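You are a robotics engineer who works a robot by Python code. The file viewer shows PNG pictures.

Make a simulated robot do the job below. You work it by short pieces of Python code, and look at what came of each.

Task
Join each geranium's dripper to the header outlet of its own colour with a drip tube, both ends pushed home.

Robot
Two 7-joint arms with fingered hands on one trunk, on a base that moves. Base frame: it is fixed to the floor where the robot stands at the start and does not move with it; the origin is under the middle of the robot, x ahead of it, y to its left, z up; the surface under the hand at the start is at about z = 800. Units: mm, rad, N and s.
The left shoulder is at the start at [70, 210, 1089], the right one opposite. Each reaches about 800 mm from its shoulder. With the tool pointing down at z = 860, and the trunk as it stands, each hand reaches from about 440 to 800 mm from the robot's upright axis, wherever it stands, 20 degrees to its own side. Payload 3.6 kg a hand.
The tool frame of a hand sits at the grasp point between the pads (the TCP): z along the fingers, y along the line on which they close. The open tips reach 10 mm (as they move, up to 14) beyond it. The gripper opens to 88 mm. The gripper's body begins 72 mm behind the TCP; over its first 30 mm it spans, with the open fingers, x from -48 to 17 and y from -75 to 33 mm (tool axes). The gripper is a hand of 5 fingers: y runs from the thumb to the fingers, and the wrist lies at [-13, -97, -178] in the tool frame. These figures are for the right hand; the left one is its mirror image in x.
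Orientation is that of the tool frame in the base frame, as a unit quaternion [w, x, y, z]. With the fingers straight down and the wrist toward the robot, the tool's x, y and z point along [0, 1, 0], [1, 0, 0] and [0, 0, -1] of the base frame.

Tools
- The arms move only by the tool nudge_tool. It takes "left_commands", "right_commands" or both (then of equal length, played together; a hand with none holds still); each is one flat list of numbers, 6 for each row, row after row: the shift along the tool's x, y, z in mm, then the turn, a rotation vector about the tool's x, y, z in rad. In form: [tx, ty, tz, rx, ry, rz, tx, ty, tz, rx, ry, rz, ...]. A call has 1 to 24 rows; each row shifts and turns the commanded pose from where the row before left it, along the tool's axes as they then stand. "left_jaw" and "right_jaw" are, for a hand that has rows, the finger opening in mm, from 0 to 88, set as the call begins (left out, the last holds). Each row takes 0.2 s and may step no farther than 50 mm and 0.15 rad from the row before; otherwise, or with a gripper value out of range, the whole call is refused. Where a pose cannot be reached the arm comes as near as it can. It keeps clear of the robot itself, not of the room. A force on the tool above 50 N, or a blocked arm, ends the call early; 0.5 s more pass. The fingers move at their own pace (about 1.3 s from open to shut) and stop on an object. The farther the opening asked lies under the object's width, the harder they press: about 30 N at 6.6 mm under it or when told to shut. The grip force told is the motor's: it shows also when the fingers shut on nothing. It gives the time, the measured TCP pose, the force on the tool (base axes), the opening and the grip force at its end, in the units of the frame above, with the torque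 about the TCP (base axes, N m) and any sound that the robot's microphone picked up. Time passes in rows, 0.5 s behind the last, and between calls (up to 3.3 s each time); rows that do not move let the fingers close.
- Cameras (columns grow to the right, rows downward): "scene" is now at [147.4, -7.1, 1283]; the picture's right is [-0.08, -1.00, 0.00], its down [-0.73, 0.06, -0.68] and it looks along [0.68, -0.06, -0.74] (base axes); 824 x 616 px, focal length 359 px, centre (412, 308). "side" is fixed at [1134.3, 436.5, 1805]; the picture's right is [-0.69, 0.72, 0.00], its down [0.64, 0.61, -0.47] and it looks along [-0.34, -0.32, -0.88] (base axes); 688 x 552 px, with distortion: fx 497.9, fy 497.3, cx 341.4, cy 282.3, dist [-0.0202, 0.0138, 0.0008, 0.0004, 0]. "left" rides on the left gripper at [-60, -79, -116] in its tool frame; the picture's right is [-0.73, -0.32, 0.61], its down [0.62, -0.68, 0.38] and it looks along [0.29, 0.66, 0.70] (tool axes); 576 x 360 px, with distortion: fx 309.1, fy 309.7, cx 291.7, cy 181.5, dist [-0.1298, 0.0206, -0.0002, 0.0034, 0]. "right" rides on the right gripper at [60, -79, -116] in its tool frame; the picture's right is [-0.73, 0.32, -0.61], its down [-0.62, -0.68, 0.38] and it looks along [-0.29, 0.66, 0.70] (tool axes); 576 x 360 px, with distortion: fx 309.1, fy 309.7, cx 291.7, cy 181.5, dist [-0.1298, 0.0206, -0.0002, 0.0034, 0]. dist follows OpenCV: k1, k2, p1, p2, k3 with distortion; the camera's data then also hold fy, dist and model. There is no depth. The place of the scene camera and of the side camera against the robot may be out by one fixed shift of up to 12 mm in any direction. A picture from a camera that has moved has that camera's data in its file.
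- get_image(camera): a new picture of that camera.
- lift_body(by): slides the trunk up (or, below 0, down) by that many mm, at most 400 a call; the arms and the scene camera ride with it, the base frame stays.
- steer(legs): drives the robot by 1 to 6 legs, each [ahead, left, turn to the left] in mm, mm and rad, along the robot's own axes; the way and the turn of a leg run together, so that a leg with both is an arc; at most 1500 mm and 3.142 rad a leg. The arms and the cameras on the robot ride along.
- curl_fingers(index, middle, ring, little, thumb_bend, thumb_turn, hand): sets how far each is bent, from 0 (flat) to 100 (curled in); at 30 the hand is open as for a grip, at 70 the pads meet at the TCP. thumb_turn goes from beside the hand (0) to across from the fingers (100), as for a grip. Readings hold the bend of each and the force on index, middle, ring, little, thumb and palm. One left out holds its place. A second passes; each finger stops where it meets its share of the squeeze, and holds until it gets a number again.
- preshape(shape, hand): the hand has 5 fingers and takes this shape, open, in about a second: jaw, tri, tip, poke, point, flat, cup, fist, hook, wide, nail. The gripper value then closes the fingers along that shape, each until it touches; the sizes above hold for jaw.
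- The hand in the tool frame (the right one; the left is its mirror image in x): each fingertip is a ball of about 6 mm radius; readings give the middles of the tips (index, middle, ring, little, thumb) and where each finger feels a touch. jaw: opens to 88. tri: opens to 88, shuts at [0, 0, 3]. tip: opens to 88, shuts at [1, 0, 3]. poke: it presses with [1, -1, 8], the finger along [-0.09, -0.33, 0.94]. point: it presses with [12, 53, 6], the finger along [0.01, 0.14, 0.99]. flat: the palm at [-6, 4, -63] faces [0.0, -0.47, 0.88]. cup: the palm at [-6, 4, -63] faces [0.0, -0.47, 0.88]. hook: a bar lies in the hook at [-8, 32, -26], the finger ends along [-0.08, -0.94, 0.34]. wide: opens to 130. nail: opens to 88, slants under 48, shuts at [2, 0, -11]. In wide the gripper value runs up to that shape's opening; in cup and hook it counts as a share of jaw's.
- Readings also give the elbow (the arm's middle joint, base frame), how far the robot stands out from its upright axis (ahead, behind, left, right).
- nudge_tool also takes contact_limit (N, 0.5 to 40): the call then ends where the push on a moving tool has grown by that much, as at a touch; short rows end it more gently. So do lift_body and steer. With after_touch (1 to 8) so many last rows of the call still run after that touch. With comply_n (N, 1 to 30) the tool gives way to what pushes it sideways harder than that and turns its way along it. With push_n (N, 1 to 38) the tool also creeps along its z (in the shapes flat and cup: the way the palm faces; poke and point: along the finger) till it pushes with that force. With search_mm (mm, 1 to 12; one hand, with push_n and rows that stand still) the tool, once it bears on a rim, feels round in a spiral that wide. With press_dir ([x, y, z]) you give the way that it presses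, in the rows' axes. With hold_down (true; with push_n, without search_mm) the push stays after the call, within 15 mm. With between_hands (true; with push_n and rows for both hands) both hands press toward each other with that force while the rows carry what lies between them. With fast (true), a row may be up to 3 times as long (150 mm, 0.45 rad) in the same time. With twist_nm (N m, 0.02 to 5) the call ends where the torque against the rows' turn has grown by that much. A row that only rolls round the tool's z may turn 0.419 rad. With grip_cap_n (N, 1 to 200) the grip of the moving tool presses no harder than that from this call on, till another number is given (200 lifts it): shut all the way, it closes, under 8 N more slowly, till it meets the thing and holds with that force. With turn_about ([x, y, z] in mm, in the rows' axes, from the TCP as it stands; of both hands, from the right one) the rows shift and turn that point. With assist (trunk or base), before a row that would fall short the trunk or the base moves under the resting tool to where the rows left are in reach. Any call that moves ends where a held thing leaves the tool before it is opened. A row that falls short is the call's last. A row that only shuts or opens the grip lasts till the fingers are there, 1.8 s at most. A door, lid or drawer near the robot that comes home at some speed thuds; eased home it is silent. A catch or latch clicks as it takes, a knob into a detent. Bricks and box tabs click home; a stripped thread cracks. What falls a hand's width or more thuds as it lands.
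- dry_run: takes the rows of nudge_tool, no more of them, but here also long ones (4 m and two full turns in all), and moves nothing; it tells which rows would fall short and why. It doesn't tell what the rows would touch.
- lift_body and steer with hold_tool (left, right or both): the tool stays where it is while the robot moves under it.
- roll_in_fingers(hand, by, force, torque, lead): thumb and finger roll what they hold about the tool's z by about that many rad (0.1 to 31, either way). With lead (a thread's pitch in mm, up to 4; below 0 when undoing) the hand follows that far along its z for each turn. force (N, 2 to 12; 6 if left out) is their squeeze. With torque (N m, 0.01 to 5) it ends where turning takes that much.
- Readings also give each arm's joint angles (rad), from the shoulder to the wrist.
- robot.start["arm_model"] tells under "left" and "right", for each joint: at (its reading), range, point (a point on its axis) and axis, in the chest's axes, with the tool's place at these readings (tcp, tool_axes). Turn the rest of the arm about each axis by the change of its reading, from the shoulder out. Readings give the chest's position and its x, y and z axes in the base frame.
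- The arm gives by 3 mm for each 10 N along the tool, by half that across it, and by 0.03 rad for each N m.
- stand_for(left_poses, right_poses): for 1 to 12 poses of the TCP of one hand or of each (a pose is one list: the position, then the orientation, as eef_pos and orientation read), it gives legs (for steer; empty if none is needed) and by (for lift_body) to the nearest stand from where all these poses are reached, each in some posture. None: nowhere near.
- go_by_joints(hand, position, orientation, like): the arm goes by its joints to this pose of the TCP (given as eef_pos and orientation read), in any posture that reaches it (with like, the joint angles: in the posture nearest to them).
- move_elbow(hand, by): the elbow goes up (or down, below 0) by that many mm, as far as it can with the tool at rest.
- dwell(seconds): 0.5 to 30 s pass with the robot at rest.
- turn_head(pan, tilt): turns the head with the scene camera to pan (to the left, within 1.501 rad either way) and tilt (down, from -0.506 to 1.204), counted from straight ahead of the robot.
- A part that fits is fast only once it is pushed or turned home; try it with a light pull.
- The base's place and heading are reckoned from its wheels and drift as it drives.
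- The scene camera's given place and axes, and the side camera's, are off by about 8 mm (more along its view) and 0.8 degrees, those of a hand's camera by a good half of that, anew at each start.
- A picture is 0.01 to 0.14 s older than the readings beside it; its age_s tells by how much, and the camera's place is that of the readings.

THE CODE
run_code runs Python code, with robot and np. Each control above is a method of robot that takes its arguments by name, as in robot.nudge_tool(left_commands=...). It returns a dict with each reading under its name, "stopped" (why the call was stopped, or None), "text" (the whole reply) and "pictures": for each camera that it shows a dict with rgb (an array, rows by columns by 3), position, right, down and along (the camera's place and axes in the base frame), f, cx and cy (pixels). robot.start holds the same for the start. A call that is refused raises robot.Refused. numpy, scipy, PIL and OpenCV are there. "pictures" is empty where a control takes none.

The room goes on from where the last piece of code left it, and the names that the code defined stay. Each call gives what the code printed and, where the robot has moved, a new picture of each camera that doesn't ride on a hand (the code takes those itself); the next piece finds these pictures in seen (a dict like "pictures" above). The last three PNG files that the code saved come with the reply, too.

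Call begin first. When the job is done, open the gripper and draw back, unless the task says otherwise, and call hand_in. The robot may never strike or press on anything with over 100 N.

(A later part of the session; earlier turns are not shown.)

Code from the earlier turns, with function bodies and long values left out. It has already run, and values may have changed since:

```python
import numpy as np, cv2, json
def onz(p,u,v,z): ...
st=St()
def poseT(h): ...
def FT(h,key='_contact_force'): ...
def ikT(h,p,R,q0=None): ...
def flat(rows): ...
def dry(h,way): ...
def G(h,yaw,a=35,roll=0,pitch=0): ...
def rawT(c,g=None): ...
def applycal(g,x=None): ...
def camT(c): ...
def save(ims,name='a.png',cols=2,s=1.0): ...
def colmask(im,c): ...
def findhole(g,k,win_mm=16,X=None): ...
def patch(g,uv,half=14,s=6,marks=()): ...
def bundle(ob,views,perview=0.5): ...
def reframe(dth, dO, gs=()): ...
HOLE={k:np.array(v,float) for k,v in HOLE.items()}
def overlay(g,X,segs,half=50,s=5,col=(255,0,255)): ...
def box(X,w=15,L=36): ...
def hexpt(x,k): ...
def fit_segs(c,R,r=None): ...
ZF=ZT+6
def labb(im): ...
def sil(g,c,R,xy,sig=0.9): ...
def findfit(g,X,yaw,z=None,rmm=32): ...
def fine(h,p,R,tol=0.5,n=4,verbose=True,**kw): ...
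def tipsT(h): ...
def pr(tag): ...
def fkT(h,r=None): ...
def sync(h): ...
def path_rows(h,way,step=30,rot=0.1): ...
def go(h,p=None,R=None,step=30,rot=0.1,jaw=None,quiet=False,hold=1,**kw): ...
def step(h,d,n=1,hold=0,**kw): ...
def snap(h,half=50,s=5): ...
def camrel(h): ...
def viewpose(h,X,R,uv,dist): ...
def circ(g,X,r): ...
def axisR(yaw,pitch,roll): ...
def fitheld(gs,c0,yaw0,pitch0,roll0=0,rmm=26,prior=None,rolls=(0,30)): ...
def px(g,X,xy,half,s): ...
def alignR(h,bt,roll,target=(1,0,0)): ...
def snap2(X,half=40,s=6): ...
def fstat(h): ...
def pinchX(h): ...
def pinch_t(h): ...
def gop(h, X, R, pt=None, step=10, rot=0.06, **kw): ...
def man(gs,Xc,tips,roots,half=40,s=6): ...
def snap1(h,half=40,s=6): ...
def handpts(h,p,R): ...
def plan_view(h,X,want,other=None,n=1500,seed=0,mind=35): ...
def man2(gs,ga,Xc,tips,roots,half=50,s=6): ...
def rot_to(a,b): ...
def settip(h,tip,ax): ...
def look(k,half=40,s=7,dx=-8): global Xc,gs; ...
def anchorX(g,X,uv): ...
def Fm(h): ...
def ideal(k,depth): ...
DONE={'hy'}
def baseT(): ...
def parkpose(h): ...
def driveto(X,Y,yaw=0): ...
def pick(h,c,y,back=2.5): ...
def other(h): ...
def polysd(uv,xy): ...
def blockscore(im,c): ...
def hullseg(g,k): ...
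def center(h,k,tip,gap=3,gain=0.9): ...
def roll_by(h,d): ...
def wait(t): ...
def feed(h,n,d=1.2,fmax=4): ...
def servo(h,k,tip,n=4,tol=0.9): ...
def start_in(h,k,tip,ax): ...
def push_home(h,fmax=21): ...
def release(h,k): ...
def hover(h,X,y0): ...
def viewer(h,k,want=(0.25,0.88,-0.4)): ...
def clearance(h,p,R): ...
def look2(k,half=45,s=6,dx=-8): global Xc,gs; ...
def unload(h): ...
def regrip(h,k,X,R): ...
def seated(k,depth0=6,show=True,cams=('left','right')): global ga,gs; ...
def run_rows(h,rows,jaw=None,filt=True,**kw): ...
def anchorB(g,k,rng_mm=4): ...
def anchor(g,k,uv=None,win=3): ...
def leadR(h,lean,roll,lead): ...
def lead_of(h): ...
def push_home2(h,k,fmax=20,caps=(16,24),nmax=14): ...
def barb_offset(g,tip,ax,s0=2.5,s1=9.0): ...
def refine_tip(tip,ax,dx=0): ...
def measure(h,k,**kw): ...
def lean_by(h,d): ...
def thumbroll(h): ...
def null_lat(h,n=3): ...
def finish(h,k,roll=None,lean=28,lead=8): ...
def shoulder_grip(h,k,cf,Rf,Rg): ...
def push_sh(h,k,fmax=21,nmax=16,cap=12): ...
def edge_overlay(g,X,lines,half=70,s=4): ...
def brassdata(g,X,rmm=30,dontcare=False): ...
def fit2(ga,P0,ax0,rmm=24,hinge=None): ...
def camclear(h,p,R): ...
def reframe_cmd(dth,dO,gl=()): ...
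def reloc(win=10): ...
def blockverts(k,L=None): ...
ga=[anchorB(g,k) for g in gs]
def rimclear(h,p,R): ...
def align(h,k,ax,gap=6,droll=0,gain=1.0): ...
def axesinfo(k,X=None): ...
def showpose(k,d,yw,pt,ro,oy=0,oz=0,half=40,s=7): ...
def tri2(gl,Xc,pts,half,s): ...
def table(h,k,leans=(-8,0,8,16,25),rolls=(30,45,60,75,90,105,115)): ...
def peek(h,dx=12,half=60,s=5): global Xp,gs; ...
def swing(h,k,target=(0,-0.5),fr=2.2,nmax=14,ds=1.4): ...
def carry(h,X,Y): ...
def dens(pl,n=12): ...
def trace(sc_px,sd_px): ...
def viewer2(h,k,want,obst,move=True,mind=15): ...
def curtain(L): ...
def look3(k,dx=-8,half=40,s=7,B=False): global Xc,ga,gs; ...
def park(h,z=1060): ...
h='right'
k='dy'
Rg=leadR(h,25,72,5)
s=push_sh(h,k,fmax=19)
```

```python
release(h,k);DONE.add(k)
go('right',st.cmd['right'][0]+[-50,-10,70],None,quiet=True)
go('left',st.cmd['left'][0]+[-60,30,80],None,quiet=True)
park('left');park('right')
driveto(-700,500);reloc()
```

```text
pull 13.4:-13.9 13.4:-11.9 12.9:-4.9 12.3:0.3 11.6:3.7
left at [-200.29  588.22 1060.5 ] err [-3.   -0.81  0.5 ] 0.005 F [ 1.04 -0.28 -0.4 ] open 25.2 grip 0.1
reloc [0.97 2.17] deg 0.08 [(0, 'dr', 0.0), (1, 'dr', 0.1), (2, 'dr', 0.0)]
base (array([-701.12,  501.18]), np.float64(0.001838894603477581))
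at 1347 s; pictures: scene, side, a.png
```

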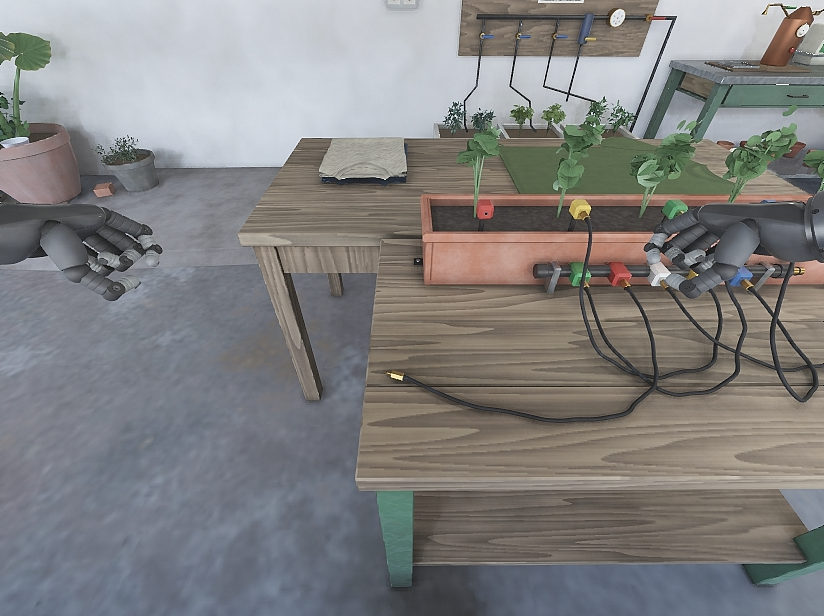

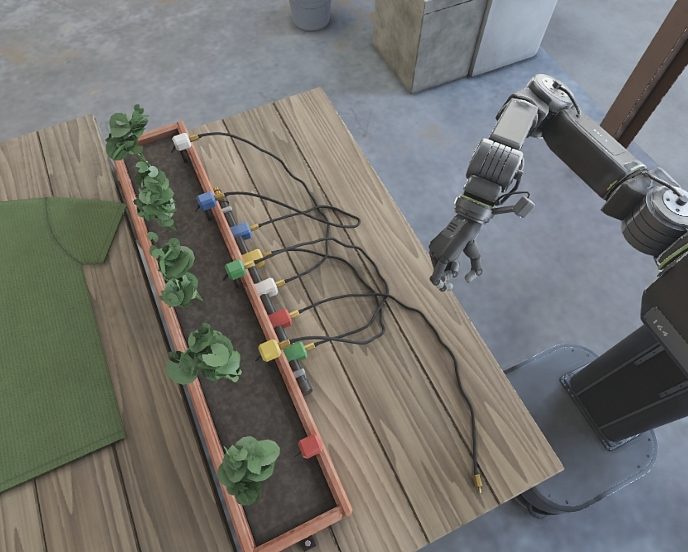

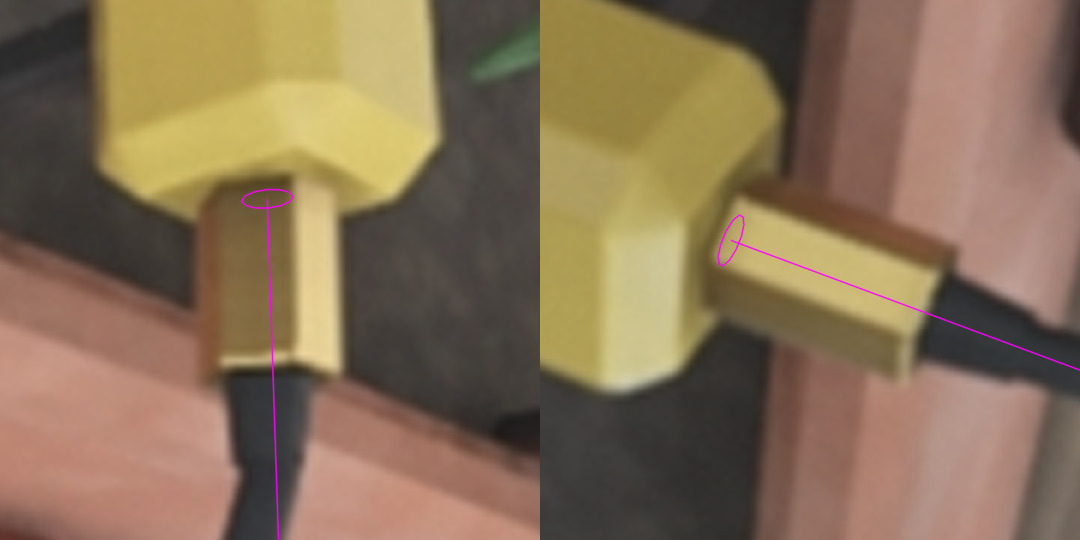

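```python
g=camT('scene');X=onz(g,397.5,376.5,ZF);X2=onz(g,387,373,ZF);print(X,X2)
h='right';k='dr'
print(ikT(h,X+[0,0,-8],G(h,66,0,0))[1:3])
c,y,im=hover(h,X,66);save([im],'a.png')
```

```text
[-197.93  519.78  806.3 ] [-190.85  537.42  806.3 ]
(np.float64(6.297465691506491e-13), np.float64(0.23402026418356425))
right at [-219.92  490.23  863.7 ] err [ 1.38 -1.64 -2.6 ] 0.004 F [ 0.03 -0.41  0.5 ] open 24.2 grip 0.1
seen [-195.95  520.59  806.3 ] 70.9 19
at 1351 s; pictures: scene, side, a.png
```

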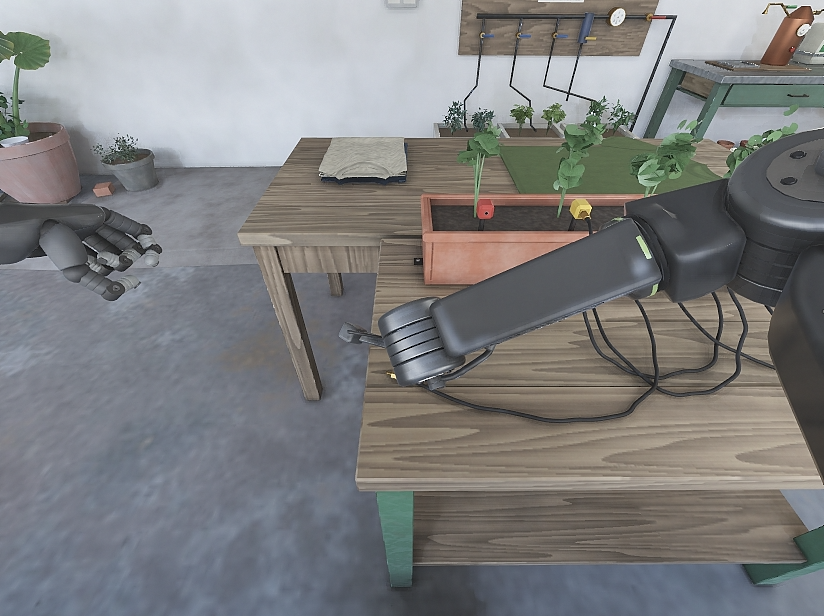

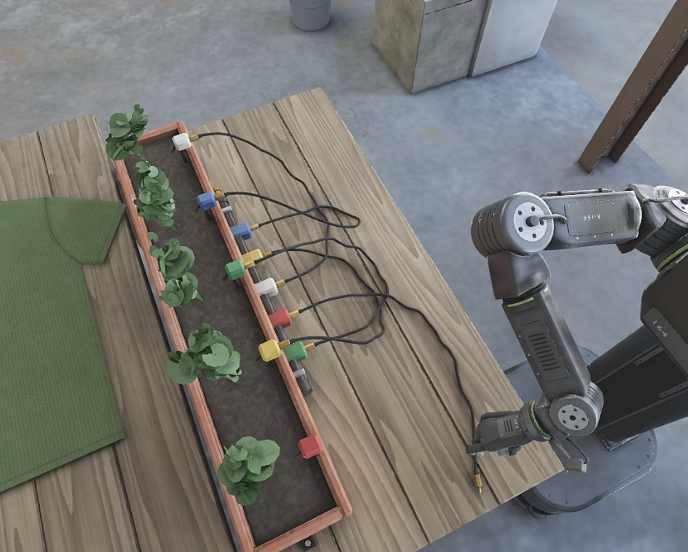

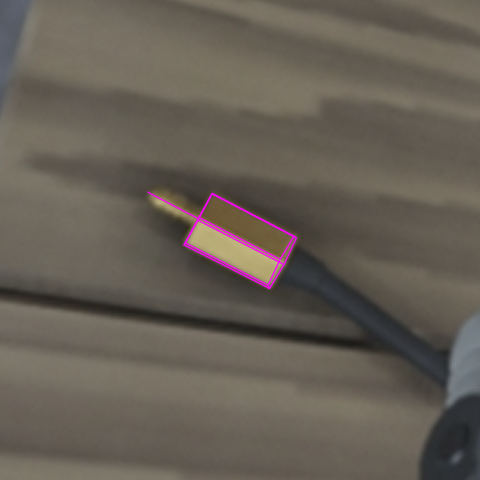

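```python
res=pick(h,c,y,back=3.5);print(res)
ims=[];snap1(h);save(ims,'a.png')
```

```text
refined [-195.17  522.73  806.3 ] 70.6 10
STOPPED: stopped in row 9 (right hand): the force on the tool changed by as much as was asked; the commanded pose now lies on the row's line, as far along as the tool got
down [-1.04 -3.25  1.2 ]
open 7.9 grip 5.9 ff [3.9, 0.0, 3.8] tips [[3.4, 8.5, -10.7], [-7.3, -1.8, -47.9], [1.4, -12.7, -12.4]] touch [[2.9, 3.9, -11.5], None, [2.1, -8.5, -10.4]] F [-0.16 -0.47  1.4 ] pos [-197.78  517.28  809.  ]
open 6.3 grip 9.5 ff [7.4, 0.0, 7.4] tips [[4.2, 8.0, -10.6], [-7.2, -1.9, -48.8], [2.2, -11.9, -11.1]] touch [[2.7, 5.2, -11.4], None, [1.6, -7.8, -10.1]] F [ 0.09  0.66 -0.4 ] pos [-197.56  517.25  809.1 ]
(array([-195.44,  521.98,  806.3 ]), np.float64(70.74356629775032))
at 1362 s; pictures: scene, side, a.png
```

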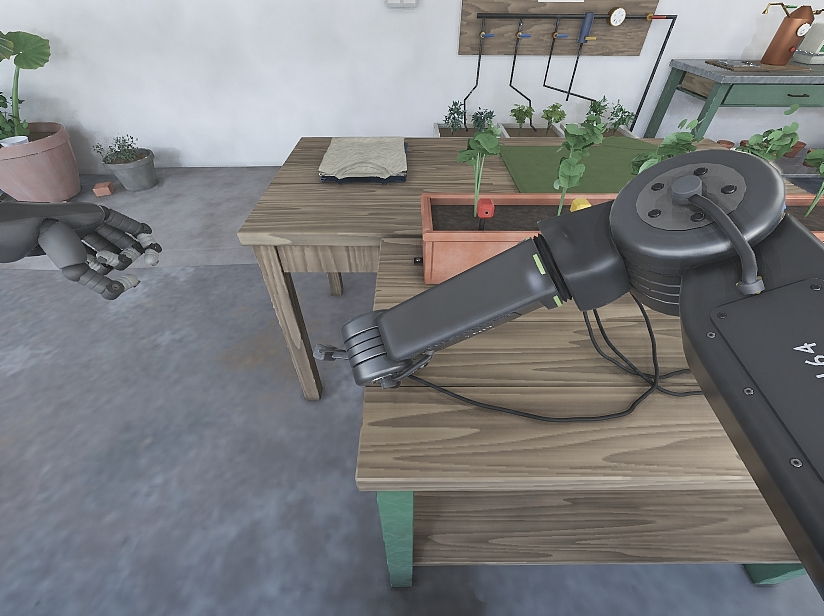

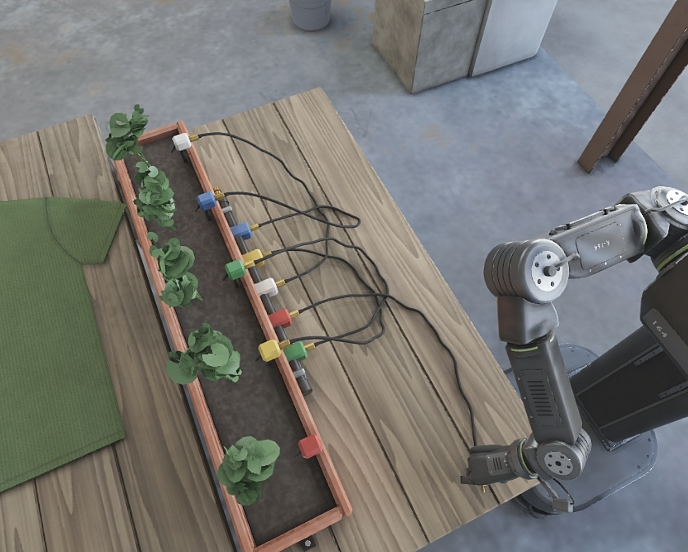

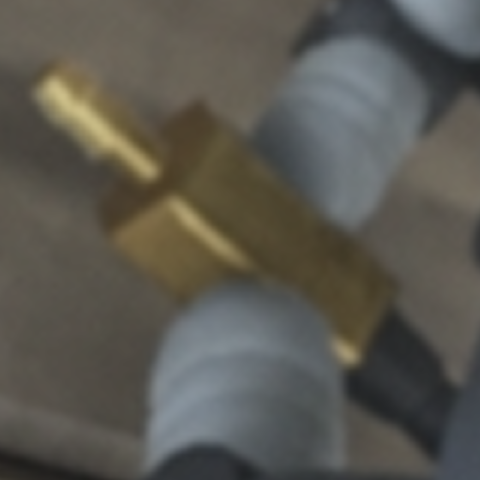

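```python
gop(h,[-185,485,845],G(h,48,14,18),step=10);fstat(h)
gop(h,[-160,440,890],G(h,15,25,58),step=10);fstat(h)
driveto(-638,505);print(pinchX(h))
gop(h,[-70,375,960],G(h,0,24,74),step=10);fstat(h)
reloc()
gop(h,HOLE[k]+[-48,2,-1],G(h,0,20,75),step=8);fstat(h)
viewer(h,k,(0.25,0.9,-0.35))
ims=[];snap1(h);save(ims,'b.png')
a0=st.cmd[h][1]@np.array([0.99,0,0.0]);print(a0)
tip,ax=measure(h,k,ax0=a0);print(st.bt);fstat(h)
```

```text
open 6.3 grip 8.6 ff [8.0, 0.0, 8.1] tips [[4.2, 8.0, -10.6], [-7.2, -1.9, -48.8], [1.5, -12.5, -11.3]] touch [[2.8, 4.2, -10.9], None, [2.0, -7.5, -11.2]] F [-0.82 -0.7  -0.2 ] pos [-187.12  484.26  836.  ]
open 6.6 grip 8.8 ff [8.5, 0.0, 8.2] tips [[4.5, 8.3, -11.0], [-7.2, -1.9, -48.8], [1.5, -12.5, -11.3]] touch [[3.1, 4.1, -10.6], None, [1.7, -8.5, -11.8]] F [ 0.13  0.57 -1.  ] pos [-160.67  448.83  881.2 ]
[-93.13 442.4  887.74]
open 6.7 grip 8.8 ff [8.5, 0.0, 8.2] tips [[4.5, 8.3, -11.0], [-7.2, -1.9, -48.8], [2.4, -12.5, -11.3]] touch [[2.5, 3.6, -9.6], None, [2.9, -8.2, -10.8]] F [ 0.29 -0.22 -1.  ] pos [-68.2  385.15 956.6 ]
reloc [-0.87 -0.77] deg -0.03 [(0, 'dr', 0.2), (1, 'dr', 0.1), (2, 'dr', 0.1)]
base (array([-636.52,  505.8 ]), np.float64(0.003363761443098967))
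open 6.7 grip 8.4 ff [8.2, 0.0, 8.3] tips [[4.5, 8.3, -11.0], [-7.2, -1.9, -48.8], [2.4, -12.5, -11.3]] touch [[2.7, 4.0, -9.3], None, [2.8, -8.0, -11.1]] F [-1.23 -0.1  -0.7 ] pos [  2.07 371.52 964.  ]
view [-35.57 467.45 934.52] [ 0.33 -0.82 -0.47] (-80, 60, 39, array([ 91., 144.]), 216, 15) mg 0.74
left at [-90.93 506.62 983.8 ] err [-5.36 -0.83 -0.72] 0.003 F [-0.38 -0.44  0.  ] open 25.2 grip 0.1
[ 0.93 -0.33  0.09]
tip-hole [-25.09  -4.34   1.12] yaw -11.3 pitch 4.9 dx 0.1 cost 135 pinch behind centre 1.1 shifts [array([-0.6, -0.7,  0.7]), array([-0.8,  0.2, -0. ])]
   refined tip-hole [-25.08  -4.28   1.15] [np.float64(0.0), np.float64(0.1)]
[ 0.99 -0.03  0.14]
open 6.8 grip 9.1 ff [8.6, 0.1, 8.2] tips [[4.5, 8.3, -11.0], [-7.2, -1.9, -48.8], [2.6, -12.3, -12.2]] touch [[2.9, 4.3, -10.3], None, [3.2, -8.3, -11.3]] F [ 0.19 -0.25 -1.  ] pos [  3.12 370.6  963.2 ]
at 1387 s; pictures: scene, side, b.png, a.png
```

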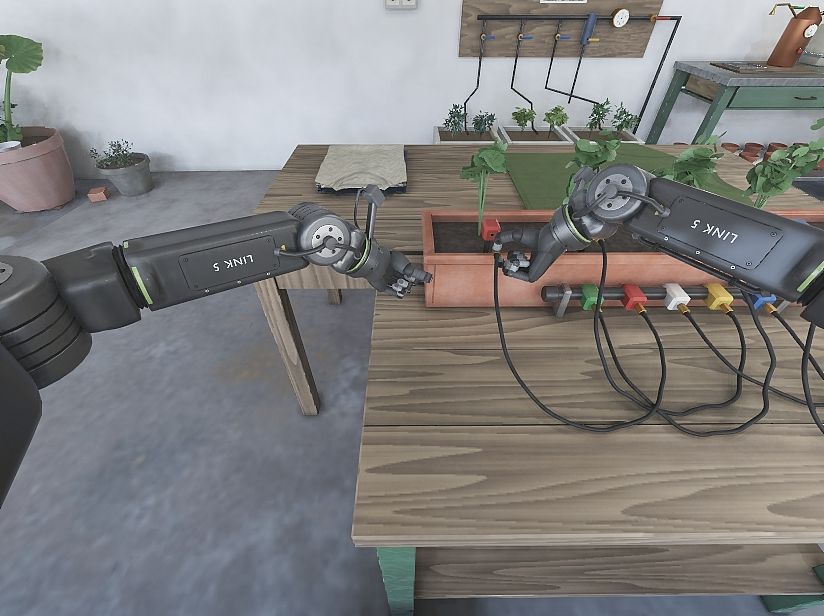

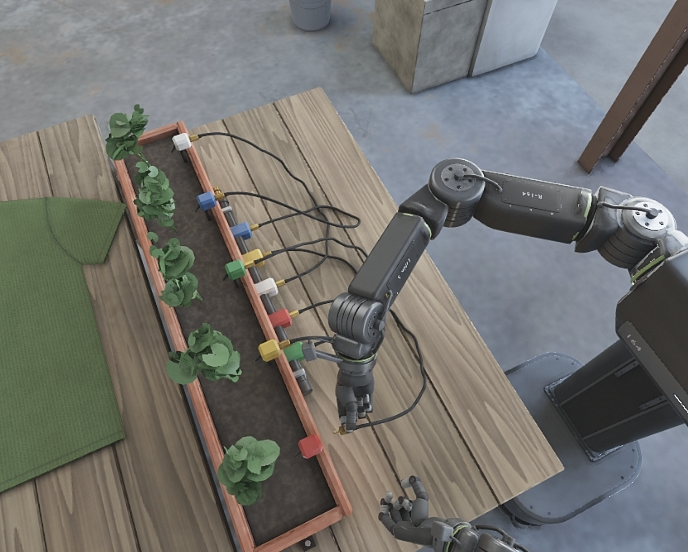

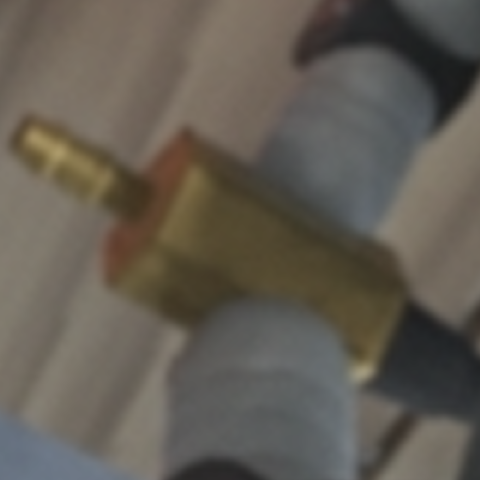

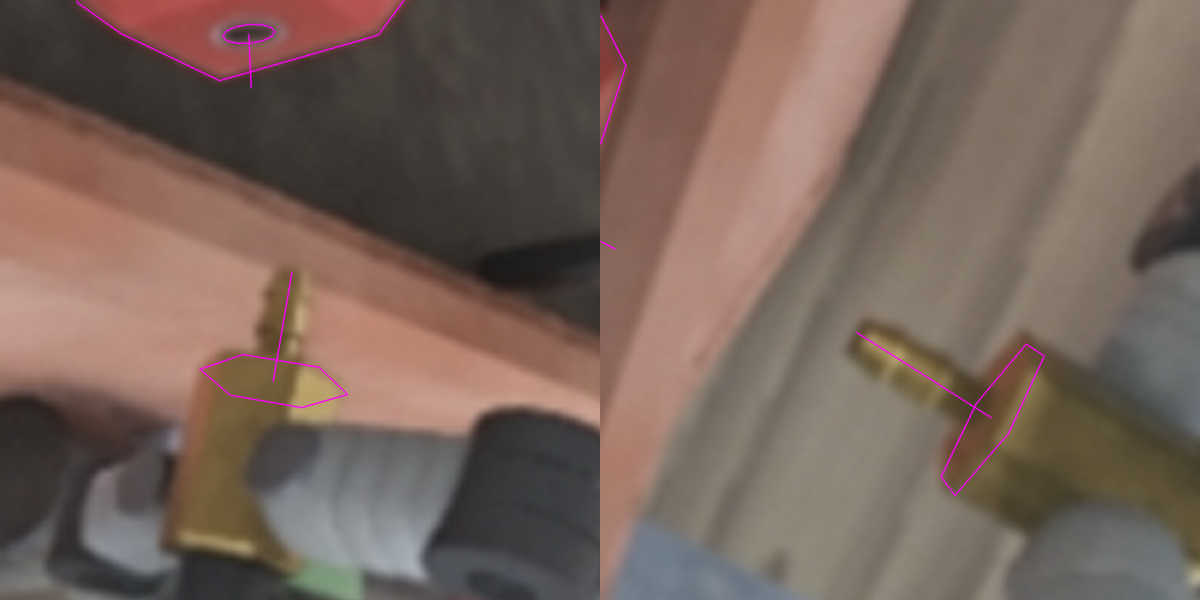

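```python
ok=align(h,k,ax,gap=6,gain=0.68);wait(2)
tip,ax=measure(h,k,ax0=st.cmd[h][1]@st.bt)
if ok: tip,ax,ok=servo(h,k,tip,tol=0.9)
print(ok)
```

```text
end ik 0.0 0.32 cam [  73.28  274.83 1076.76] clear 52 rim 4 lean 12 roll 75
tip-hole [-7.26  2.61 -0.8 ] yaw -2.1 pitch 0.0 dx 1.5 cost 140 pinch behind centre 1.5 shifts [array([-0.3, -0.7,  0.9]), array([-1.6, -0.6, -0.5])]
   refined tip-hole [-7.27  2.51 -0.59] [np.float64(-0.3), np.float64(0.1)]
tip-hole [-4.88  0.21  0.61] yaw -2.3 pitch 0.1 dx 0.8 cost 167 pinch behind centre 1.9 shifts [array([-0.6, -0.8,  0.9]), array([-0.8, -0.1, -0. ])]
   refined tip-hole [-4.88  0.23  0.69] [np.float64(-0.1), np.float64(0.1)]
True
at 1401 s; pictures: scene, side, a.png
```

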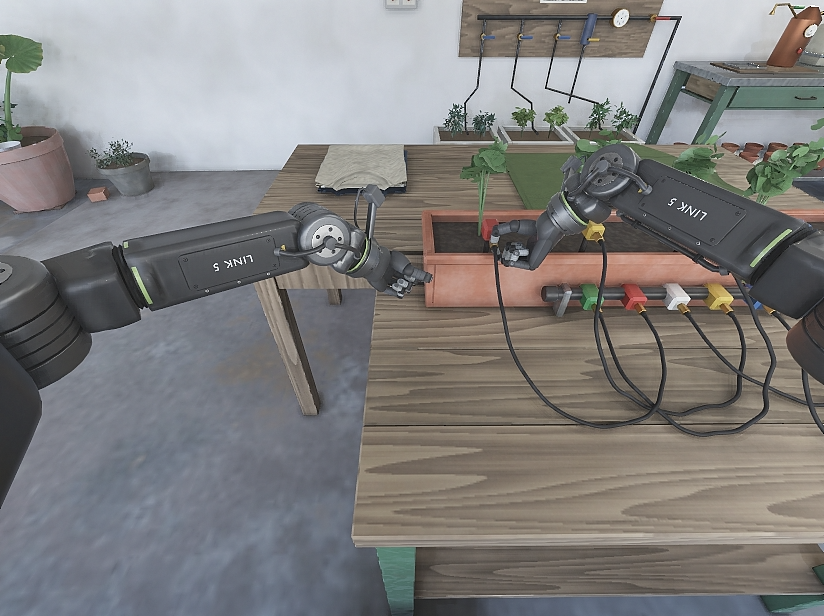

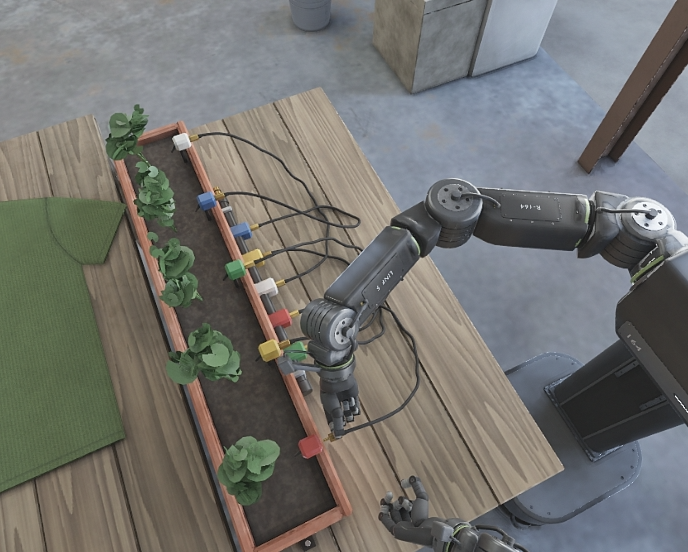

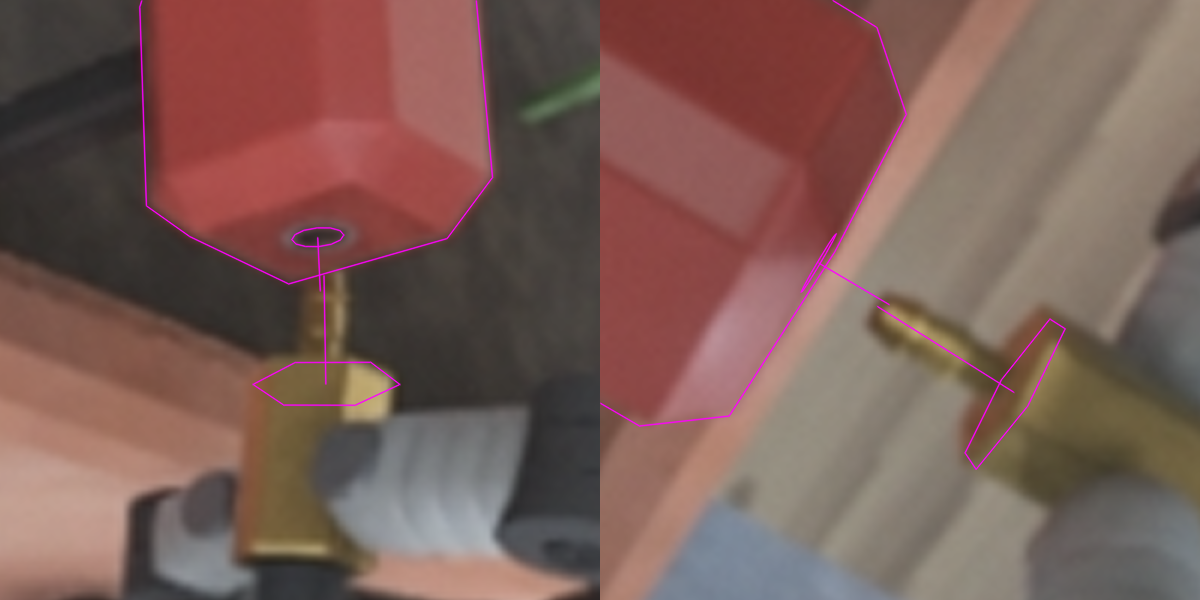

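```python
start_in(h,k,tip,ax);print(pinchX(h)-HOLE[k],lead_of(h));fstat(h)
look3(k,dx=-12,half=35,s=8,B=True)
```

```text
-0.3/-0.5 F[0.2, -0.1, -0.5] | 0.9/1.4 F[-1.6, -0.0, -0.9] | 2.1/1.6 F[-2.4, -0.7, -1.1] | 3.3/1.6 F[-2.9, -0.2, -1.0] | 4.5/2.7 F[-3.7, -0.5, -1.2] | 5.7/2.9 F[-5.2, -0.4, -1.8]
[-20.03   2.47  -0.39] -2.209652995886742
open 6.8 grip 8.2 ff [8.5, 0.0, 7.1] tips [[4.3, 6.7, -10.5], [-7.2, -1.9, -48.8], [1.9, -12.4, -11.6]] touch [[3.8, 4.1, -11.4], None, [3.4, -8.0, -11.3]] F [-4.58 -0.17 -1.1 ] pos [ 29.39 372.79 964.2 ]
at 1407 s; pictures: scene, side, a.png
```

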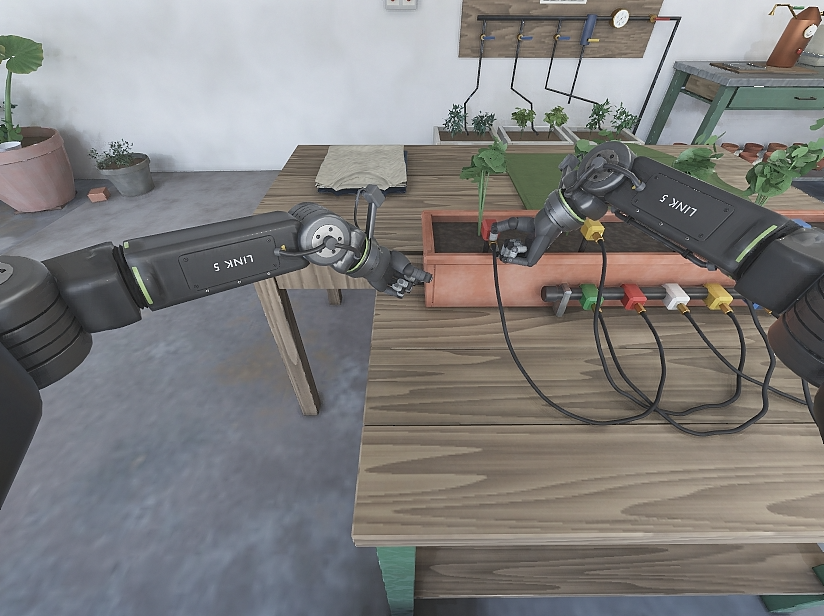

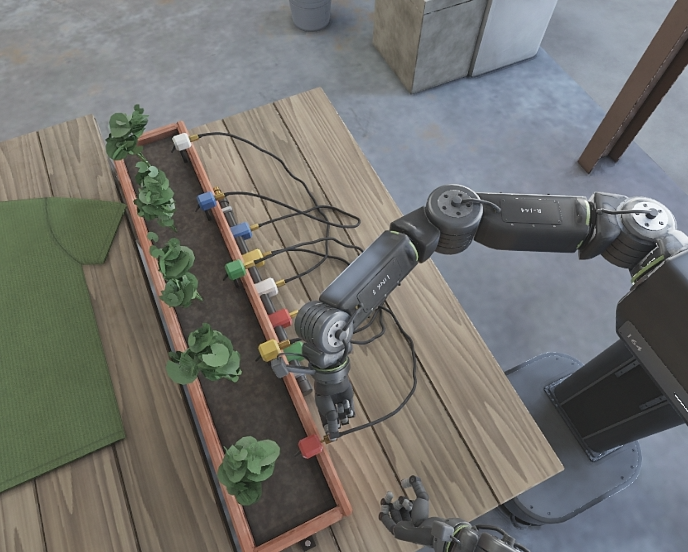

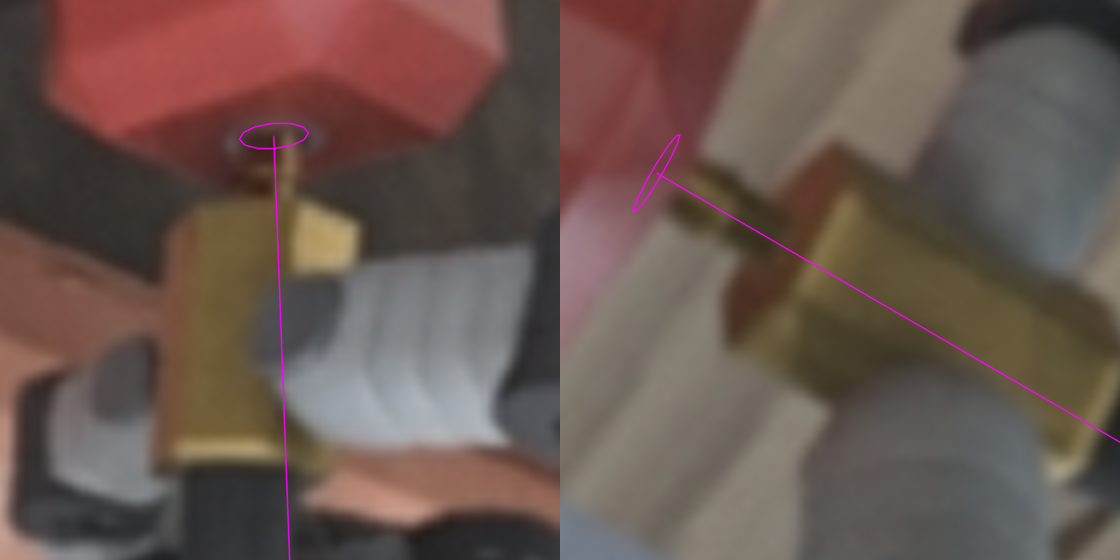

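```python
step(h,[0,-1.0,1.7],n=2,hold=2,filt=False,jaw=0,grip_cap_n=15);print(pinchX(h)-HOLE[k],Fm(h))
feed(h,4,1.1,7)
step(h,[0,0,0],hold=2,filt=False,jaw=0,grip_cap_n=20)
s=feed(h,5,1.1,11.5);print(s,pinchX(h)-HOLE[k],lead_of(h));fstat(h)
look3(k,dx=-12,half=35,s=8,B=True)
```

```text
[-19.77   0.3    0.62] [-4.54 -0.2  -0.87]
6.8/5.6 F[-4.5, -0.1, -1.0] | 7.9/6.0 F[-6.2, -0.3, -0.9] | 9.0/7.9 F[-6.6, -0.1, -2.2] | 10.1/8.3 F[-9.0, -1.0, -2.3]
11.2/9.0 F[-10.7, -0.3, -2.7] | 12.3/8.2 F[-11.1, -0.1, -2.4] | 13.4/11.0 F[-13.2, 0.2, -2.8]
False [-13.37  -0.69  -1.66] -1.3524625332338118
open 5.5 grip 20.0 ff [20.9, 0.0, 17.6] tips [[2.6, 8.7, -11.2], [-7.2, -1.9, -48.8], [1.0, -9.8, -11.9]] touch [[2.9, 5.1, -9.9], None, [0.9, -6.1, -12.7]] F [-13.15  -0.1   -2.  ] pos [ 37.46 370.44 965.1 ]
at 1415 s; pictures: scene, side, a.png
```

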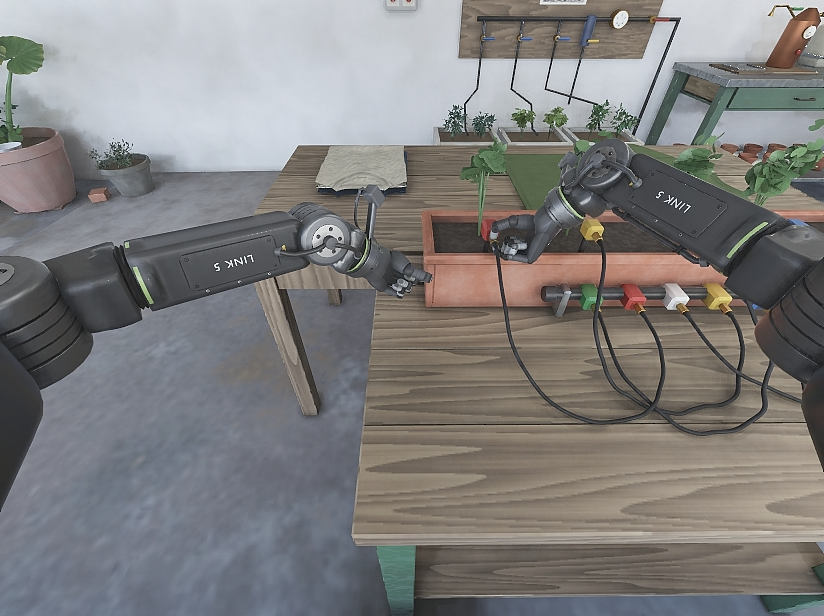

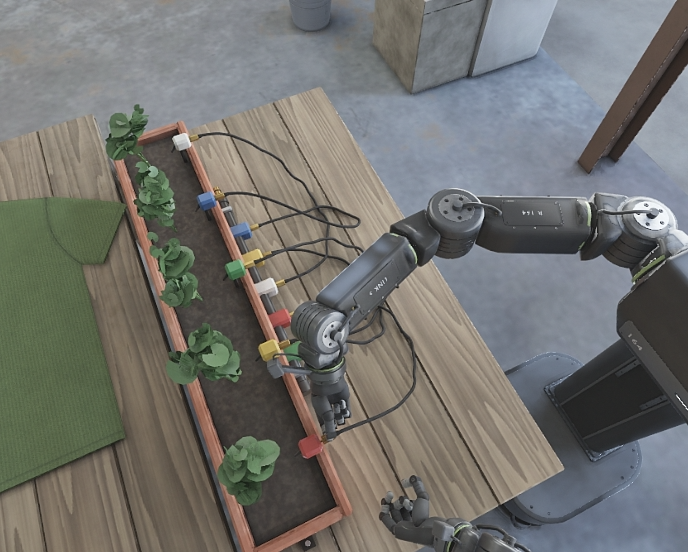

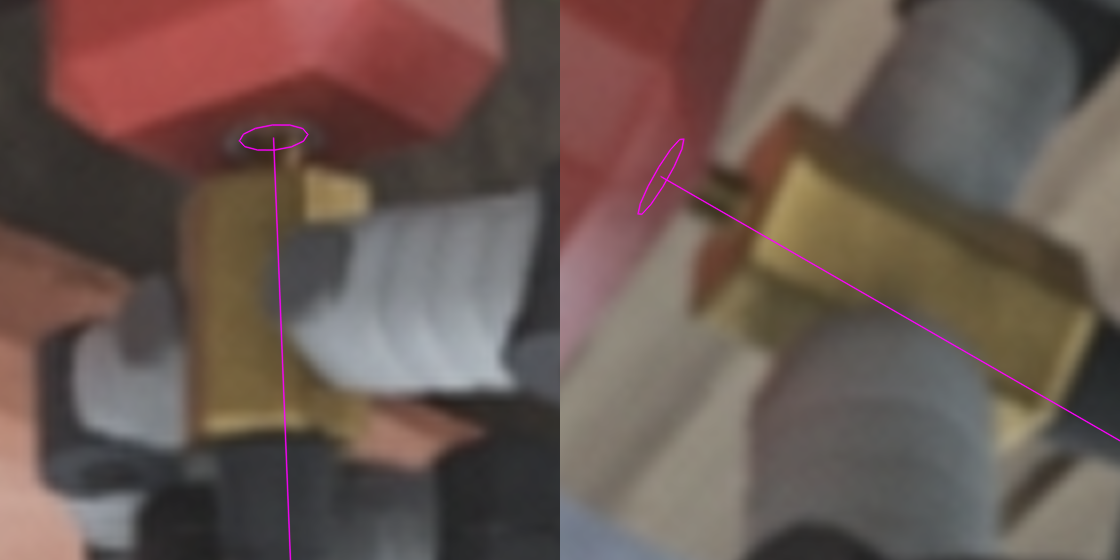

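```python
step(h,[0,0.9,0.5],hold=3,filt=False,jaw=0,grip_cap_n=22);print(Fm(h))
s=feed(h,1,0.8,14);print(s,pinchX(h)-HOLE[k],lead_of(h))
unload(h);null_lat(h,2)
look3(k,dx=-12,half=35,s=8,B=True)
```

```text
[-12.85  -0.66  -2.24]
14.2/10.3 F[-13.2, -0.6, -1.8]
False [-13.88   0.83  -0.22] -1.6884431412369807
unloaded [ 0.59 -0.22 -0.46] [ 34.64 360.16 971.69]
lat [ 0.59 -0.22 -0.46]
at 1420 s; pictures: scene, side, a.png
```

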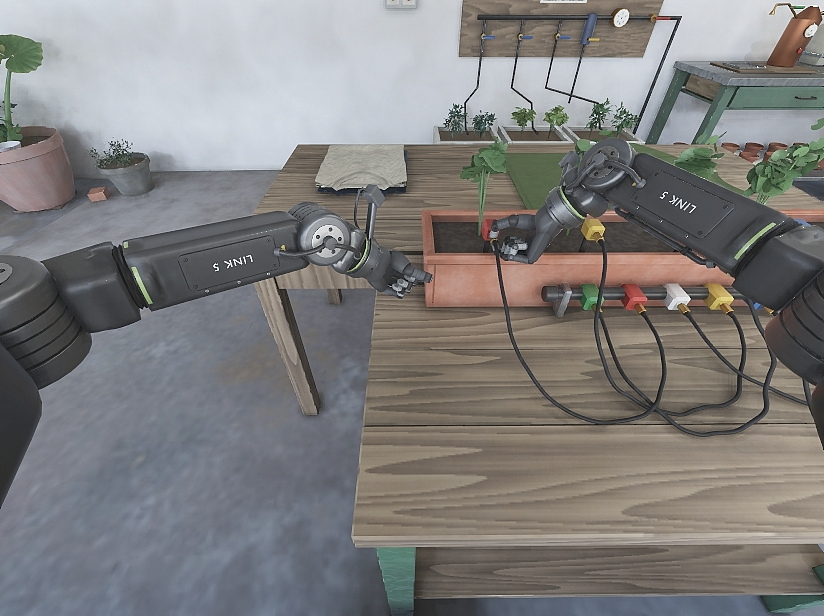

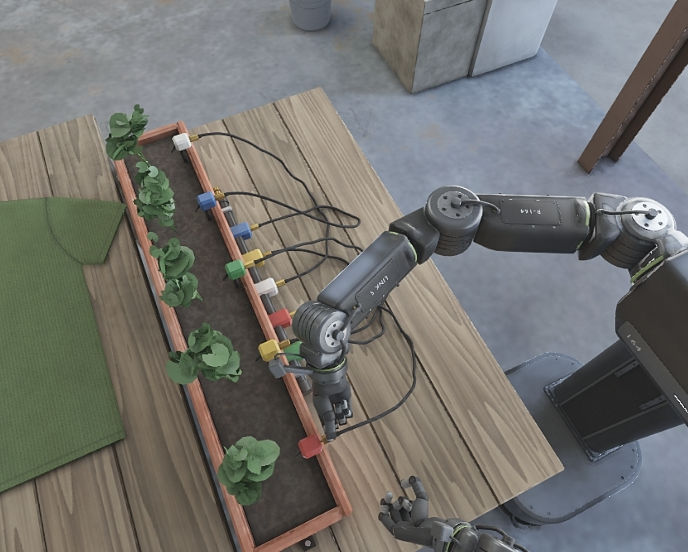

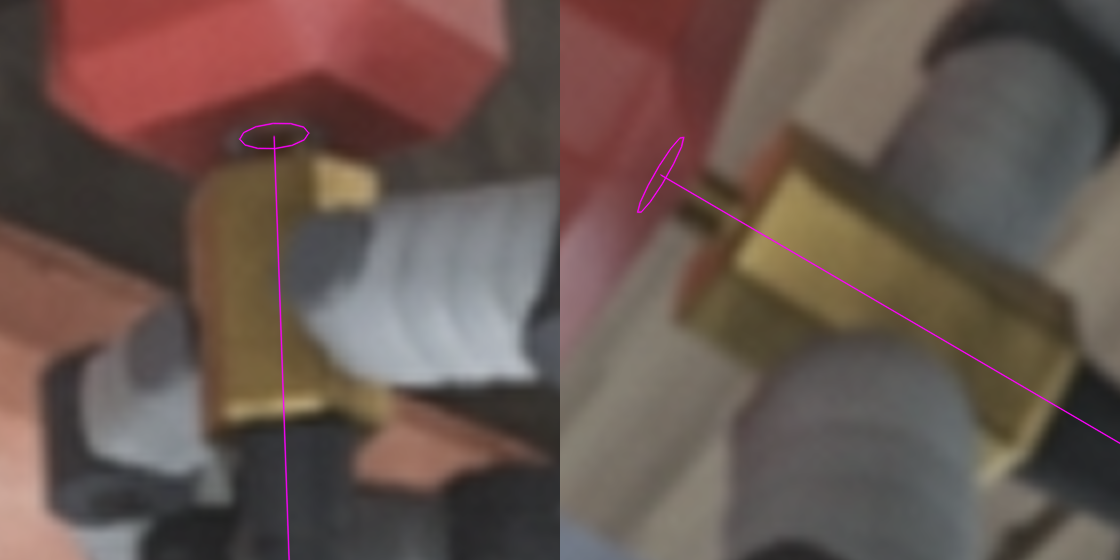

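```python
step(h,[0,0,0],n=4,jaw=24,filt=False)
Rg=leadR(h,25,72,5)
gop(h,HOLE[k]+[-31,0,0]-2*Rg[:,2],Rg,step=2,rot=0.03,contact_limit=3)
look3(k,dx=-20,half=45,s=6,B=True);print([g.get('shift') for g in ga],pinchX(h)-HOLE[k]);axesinfo(k,HOLE[k]+[-28,0,0])
```

```text
[array([-1.63, -1.25,  0.72]), array([-0.98,  0.39,  0.15])] [-32.06  -1.87   1.05]
left pos [-59. 175. 104.] [('X', [-0.04, -1.59]), ('Y', [-0.92, -0.36]), ('Z', [1.54, -0.29])]
right pos [ 11. -93. 112.] [('X', [-2.0, -0.71]), ('Y', [-0.64, 1.51]), ('Z', [-0.34, 1.34])]
at 1424 s; pictures: scene, side, a.png
```

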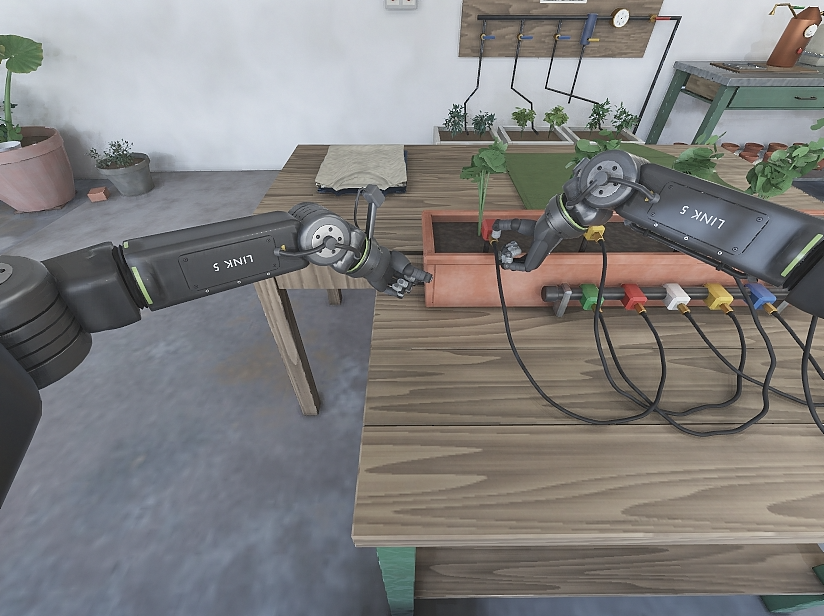

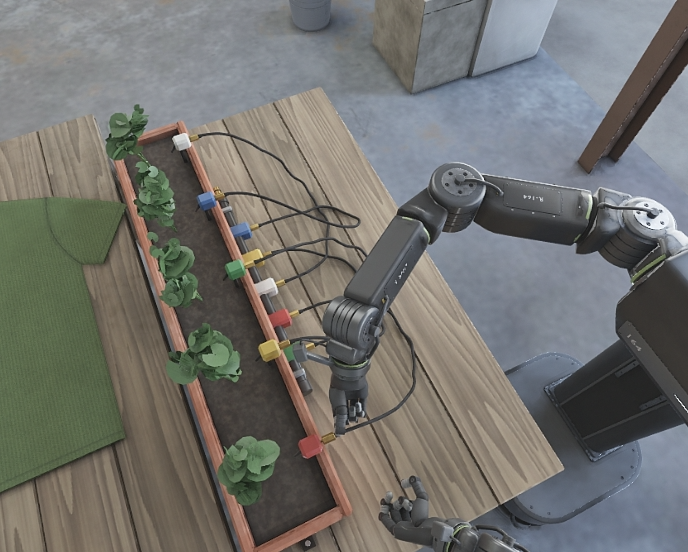

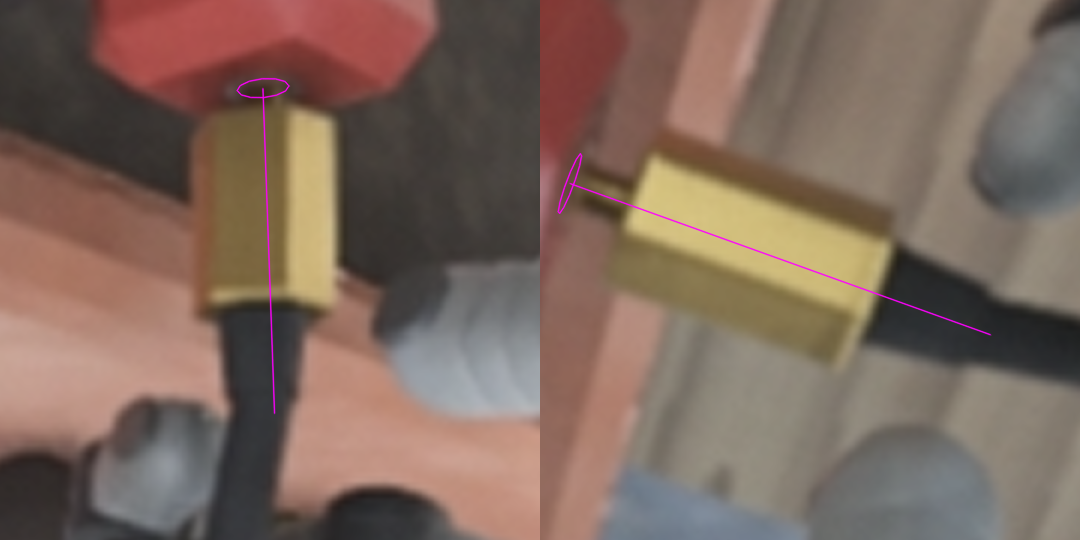

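```python
regrip(h,k,HOLE[k]+[-31,0.8,-1.2],Rg)
look3(k,dx=-20,half=45,s=6,B=True)
```

```text
open 2.3 grip 9.6 ff [8.0, 0.0, 9.4] tips [[3.6, 4.4, -10.0], [-6.5, -3.1, -47.5], [2.5, -12.1, -11.1]] touch [[3.1, 1.8, -8.9], None, [5.8, -8.8, -4.7]] F [-0.41  1.23  0.6 ] pos [ 21.59 370.27 964.1 ]
[ 20.22 360.92 970.89] [-0.15 -0.11  0.45]
at 1427 s; pictures: scene, side, a.png
```

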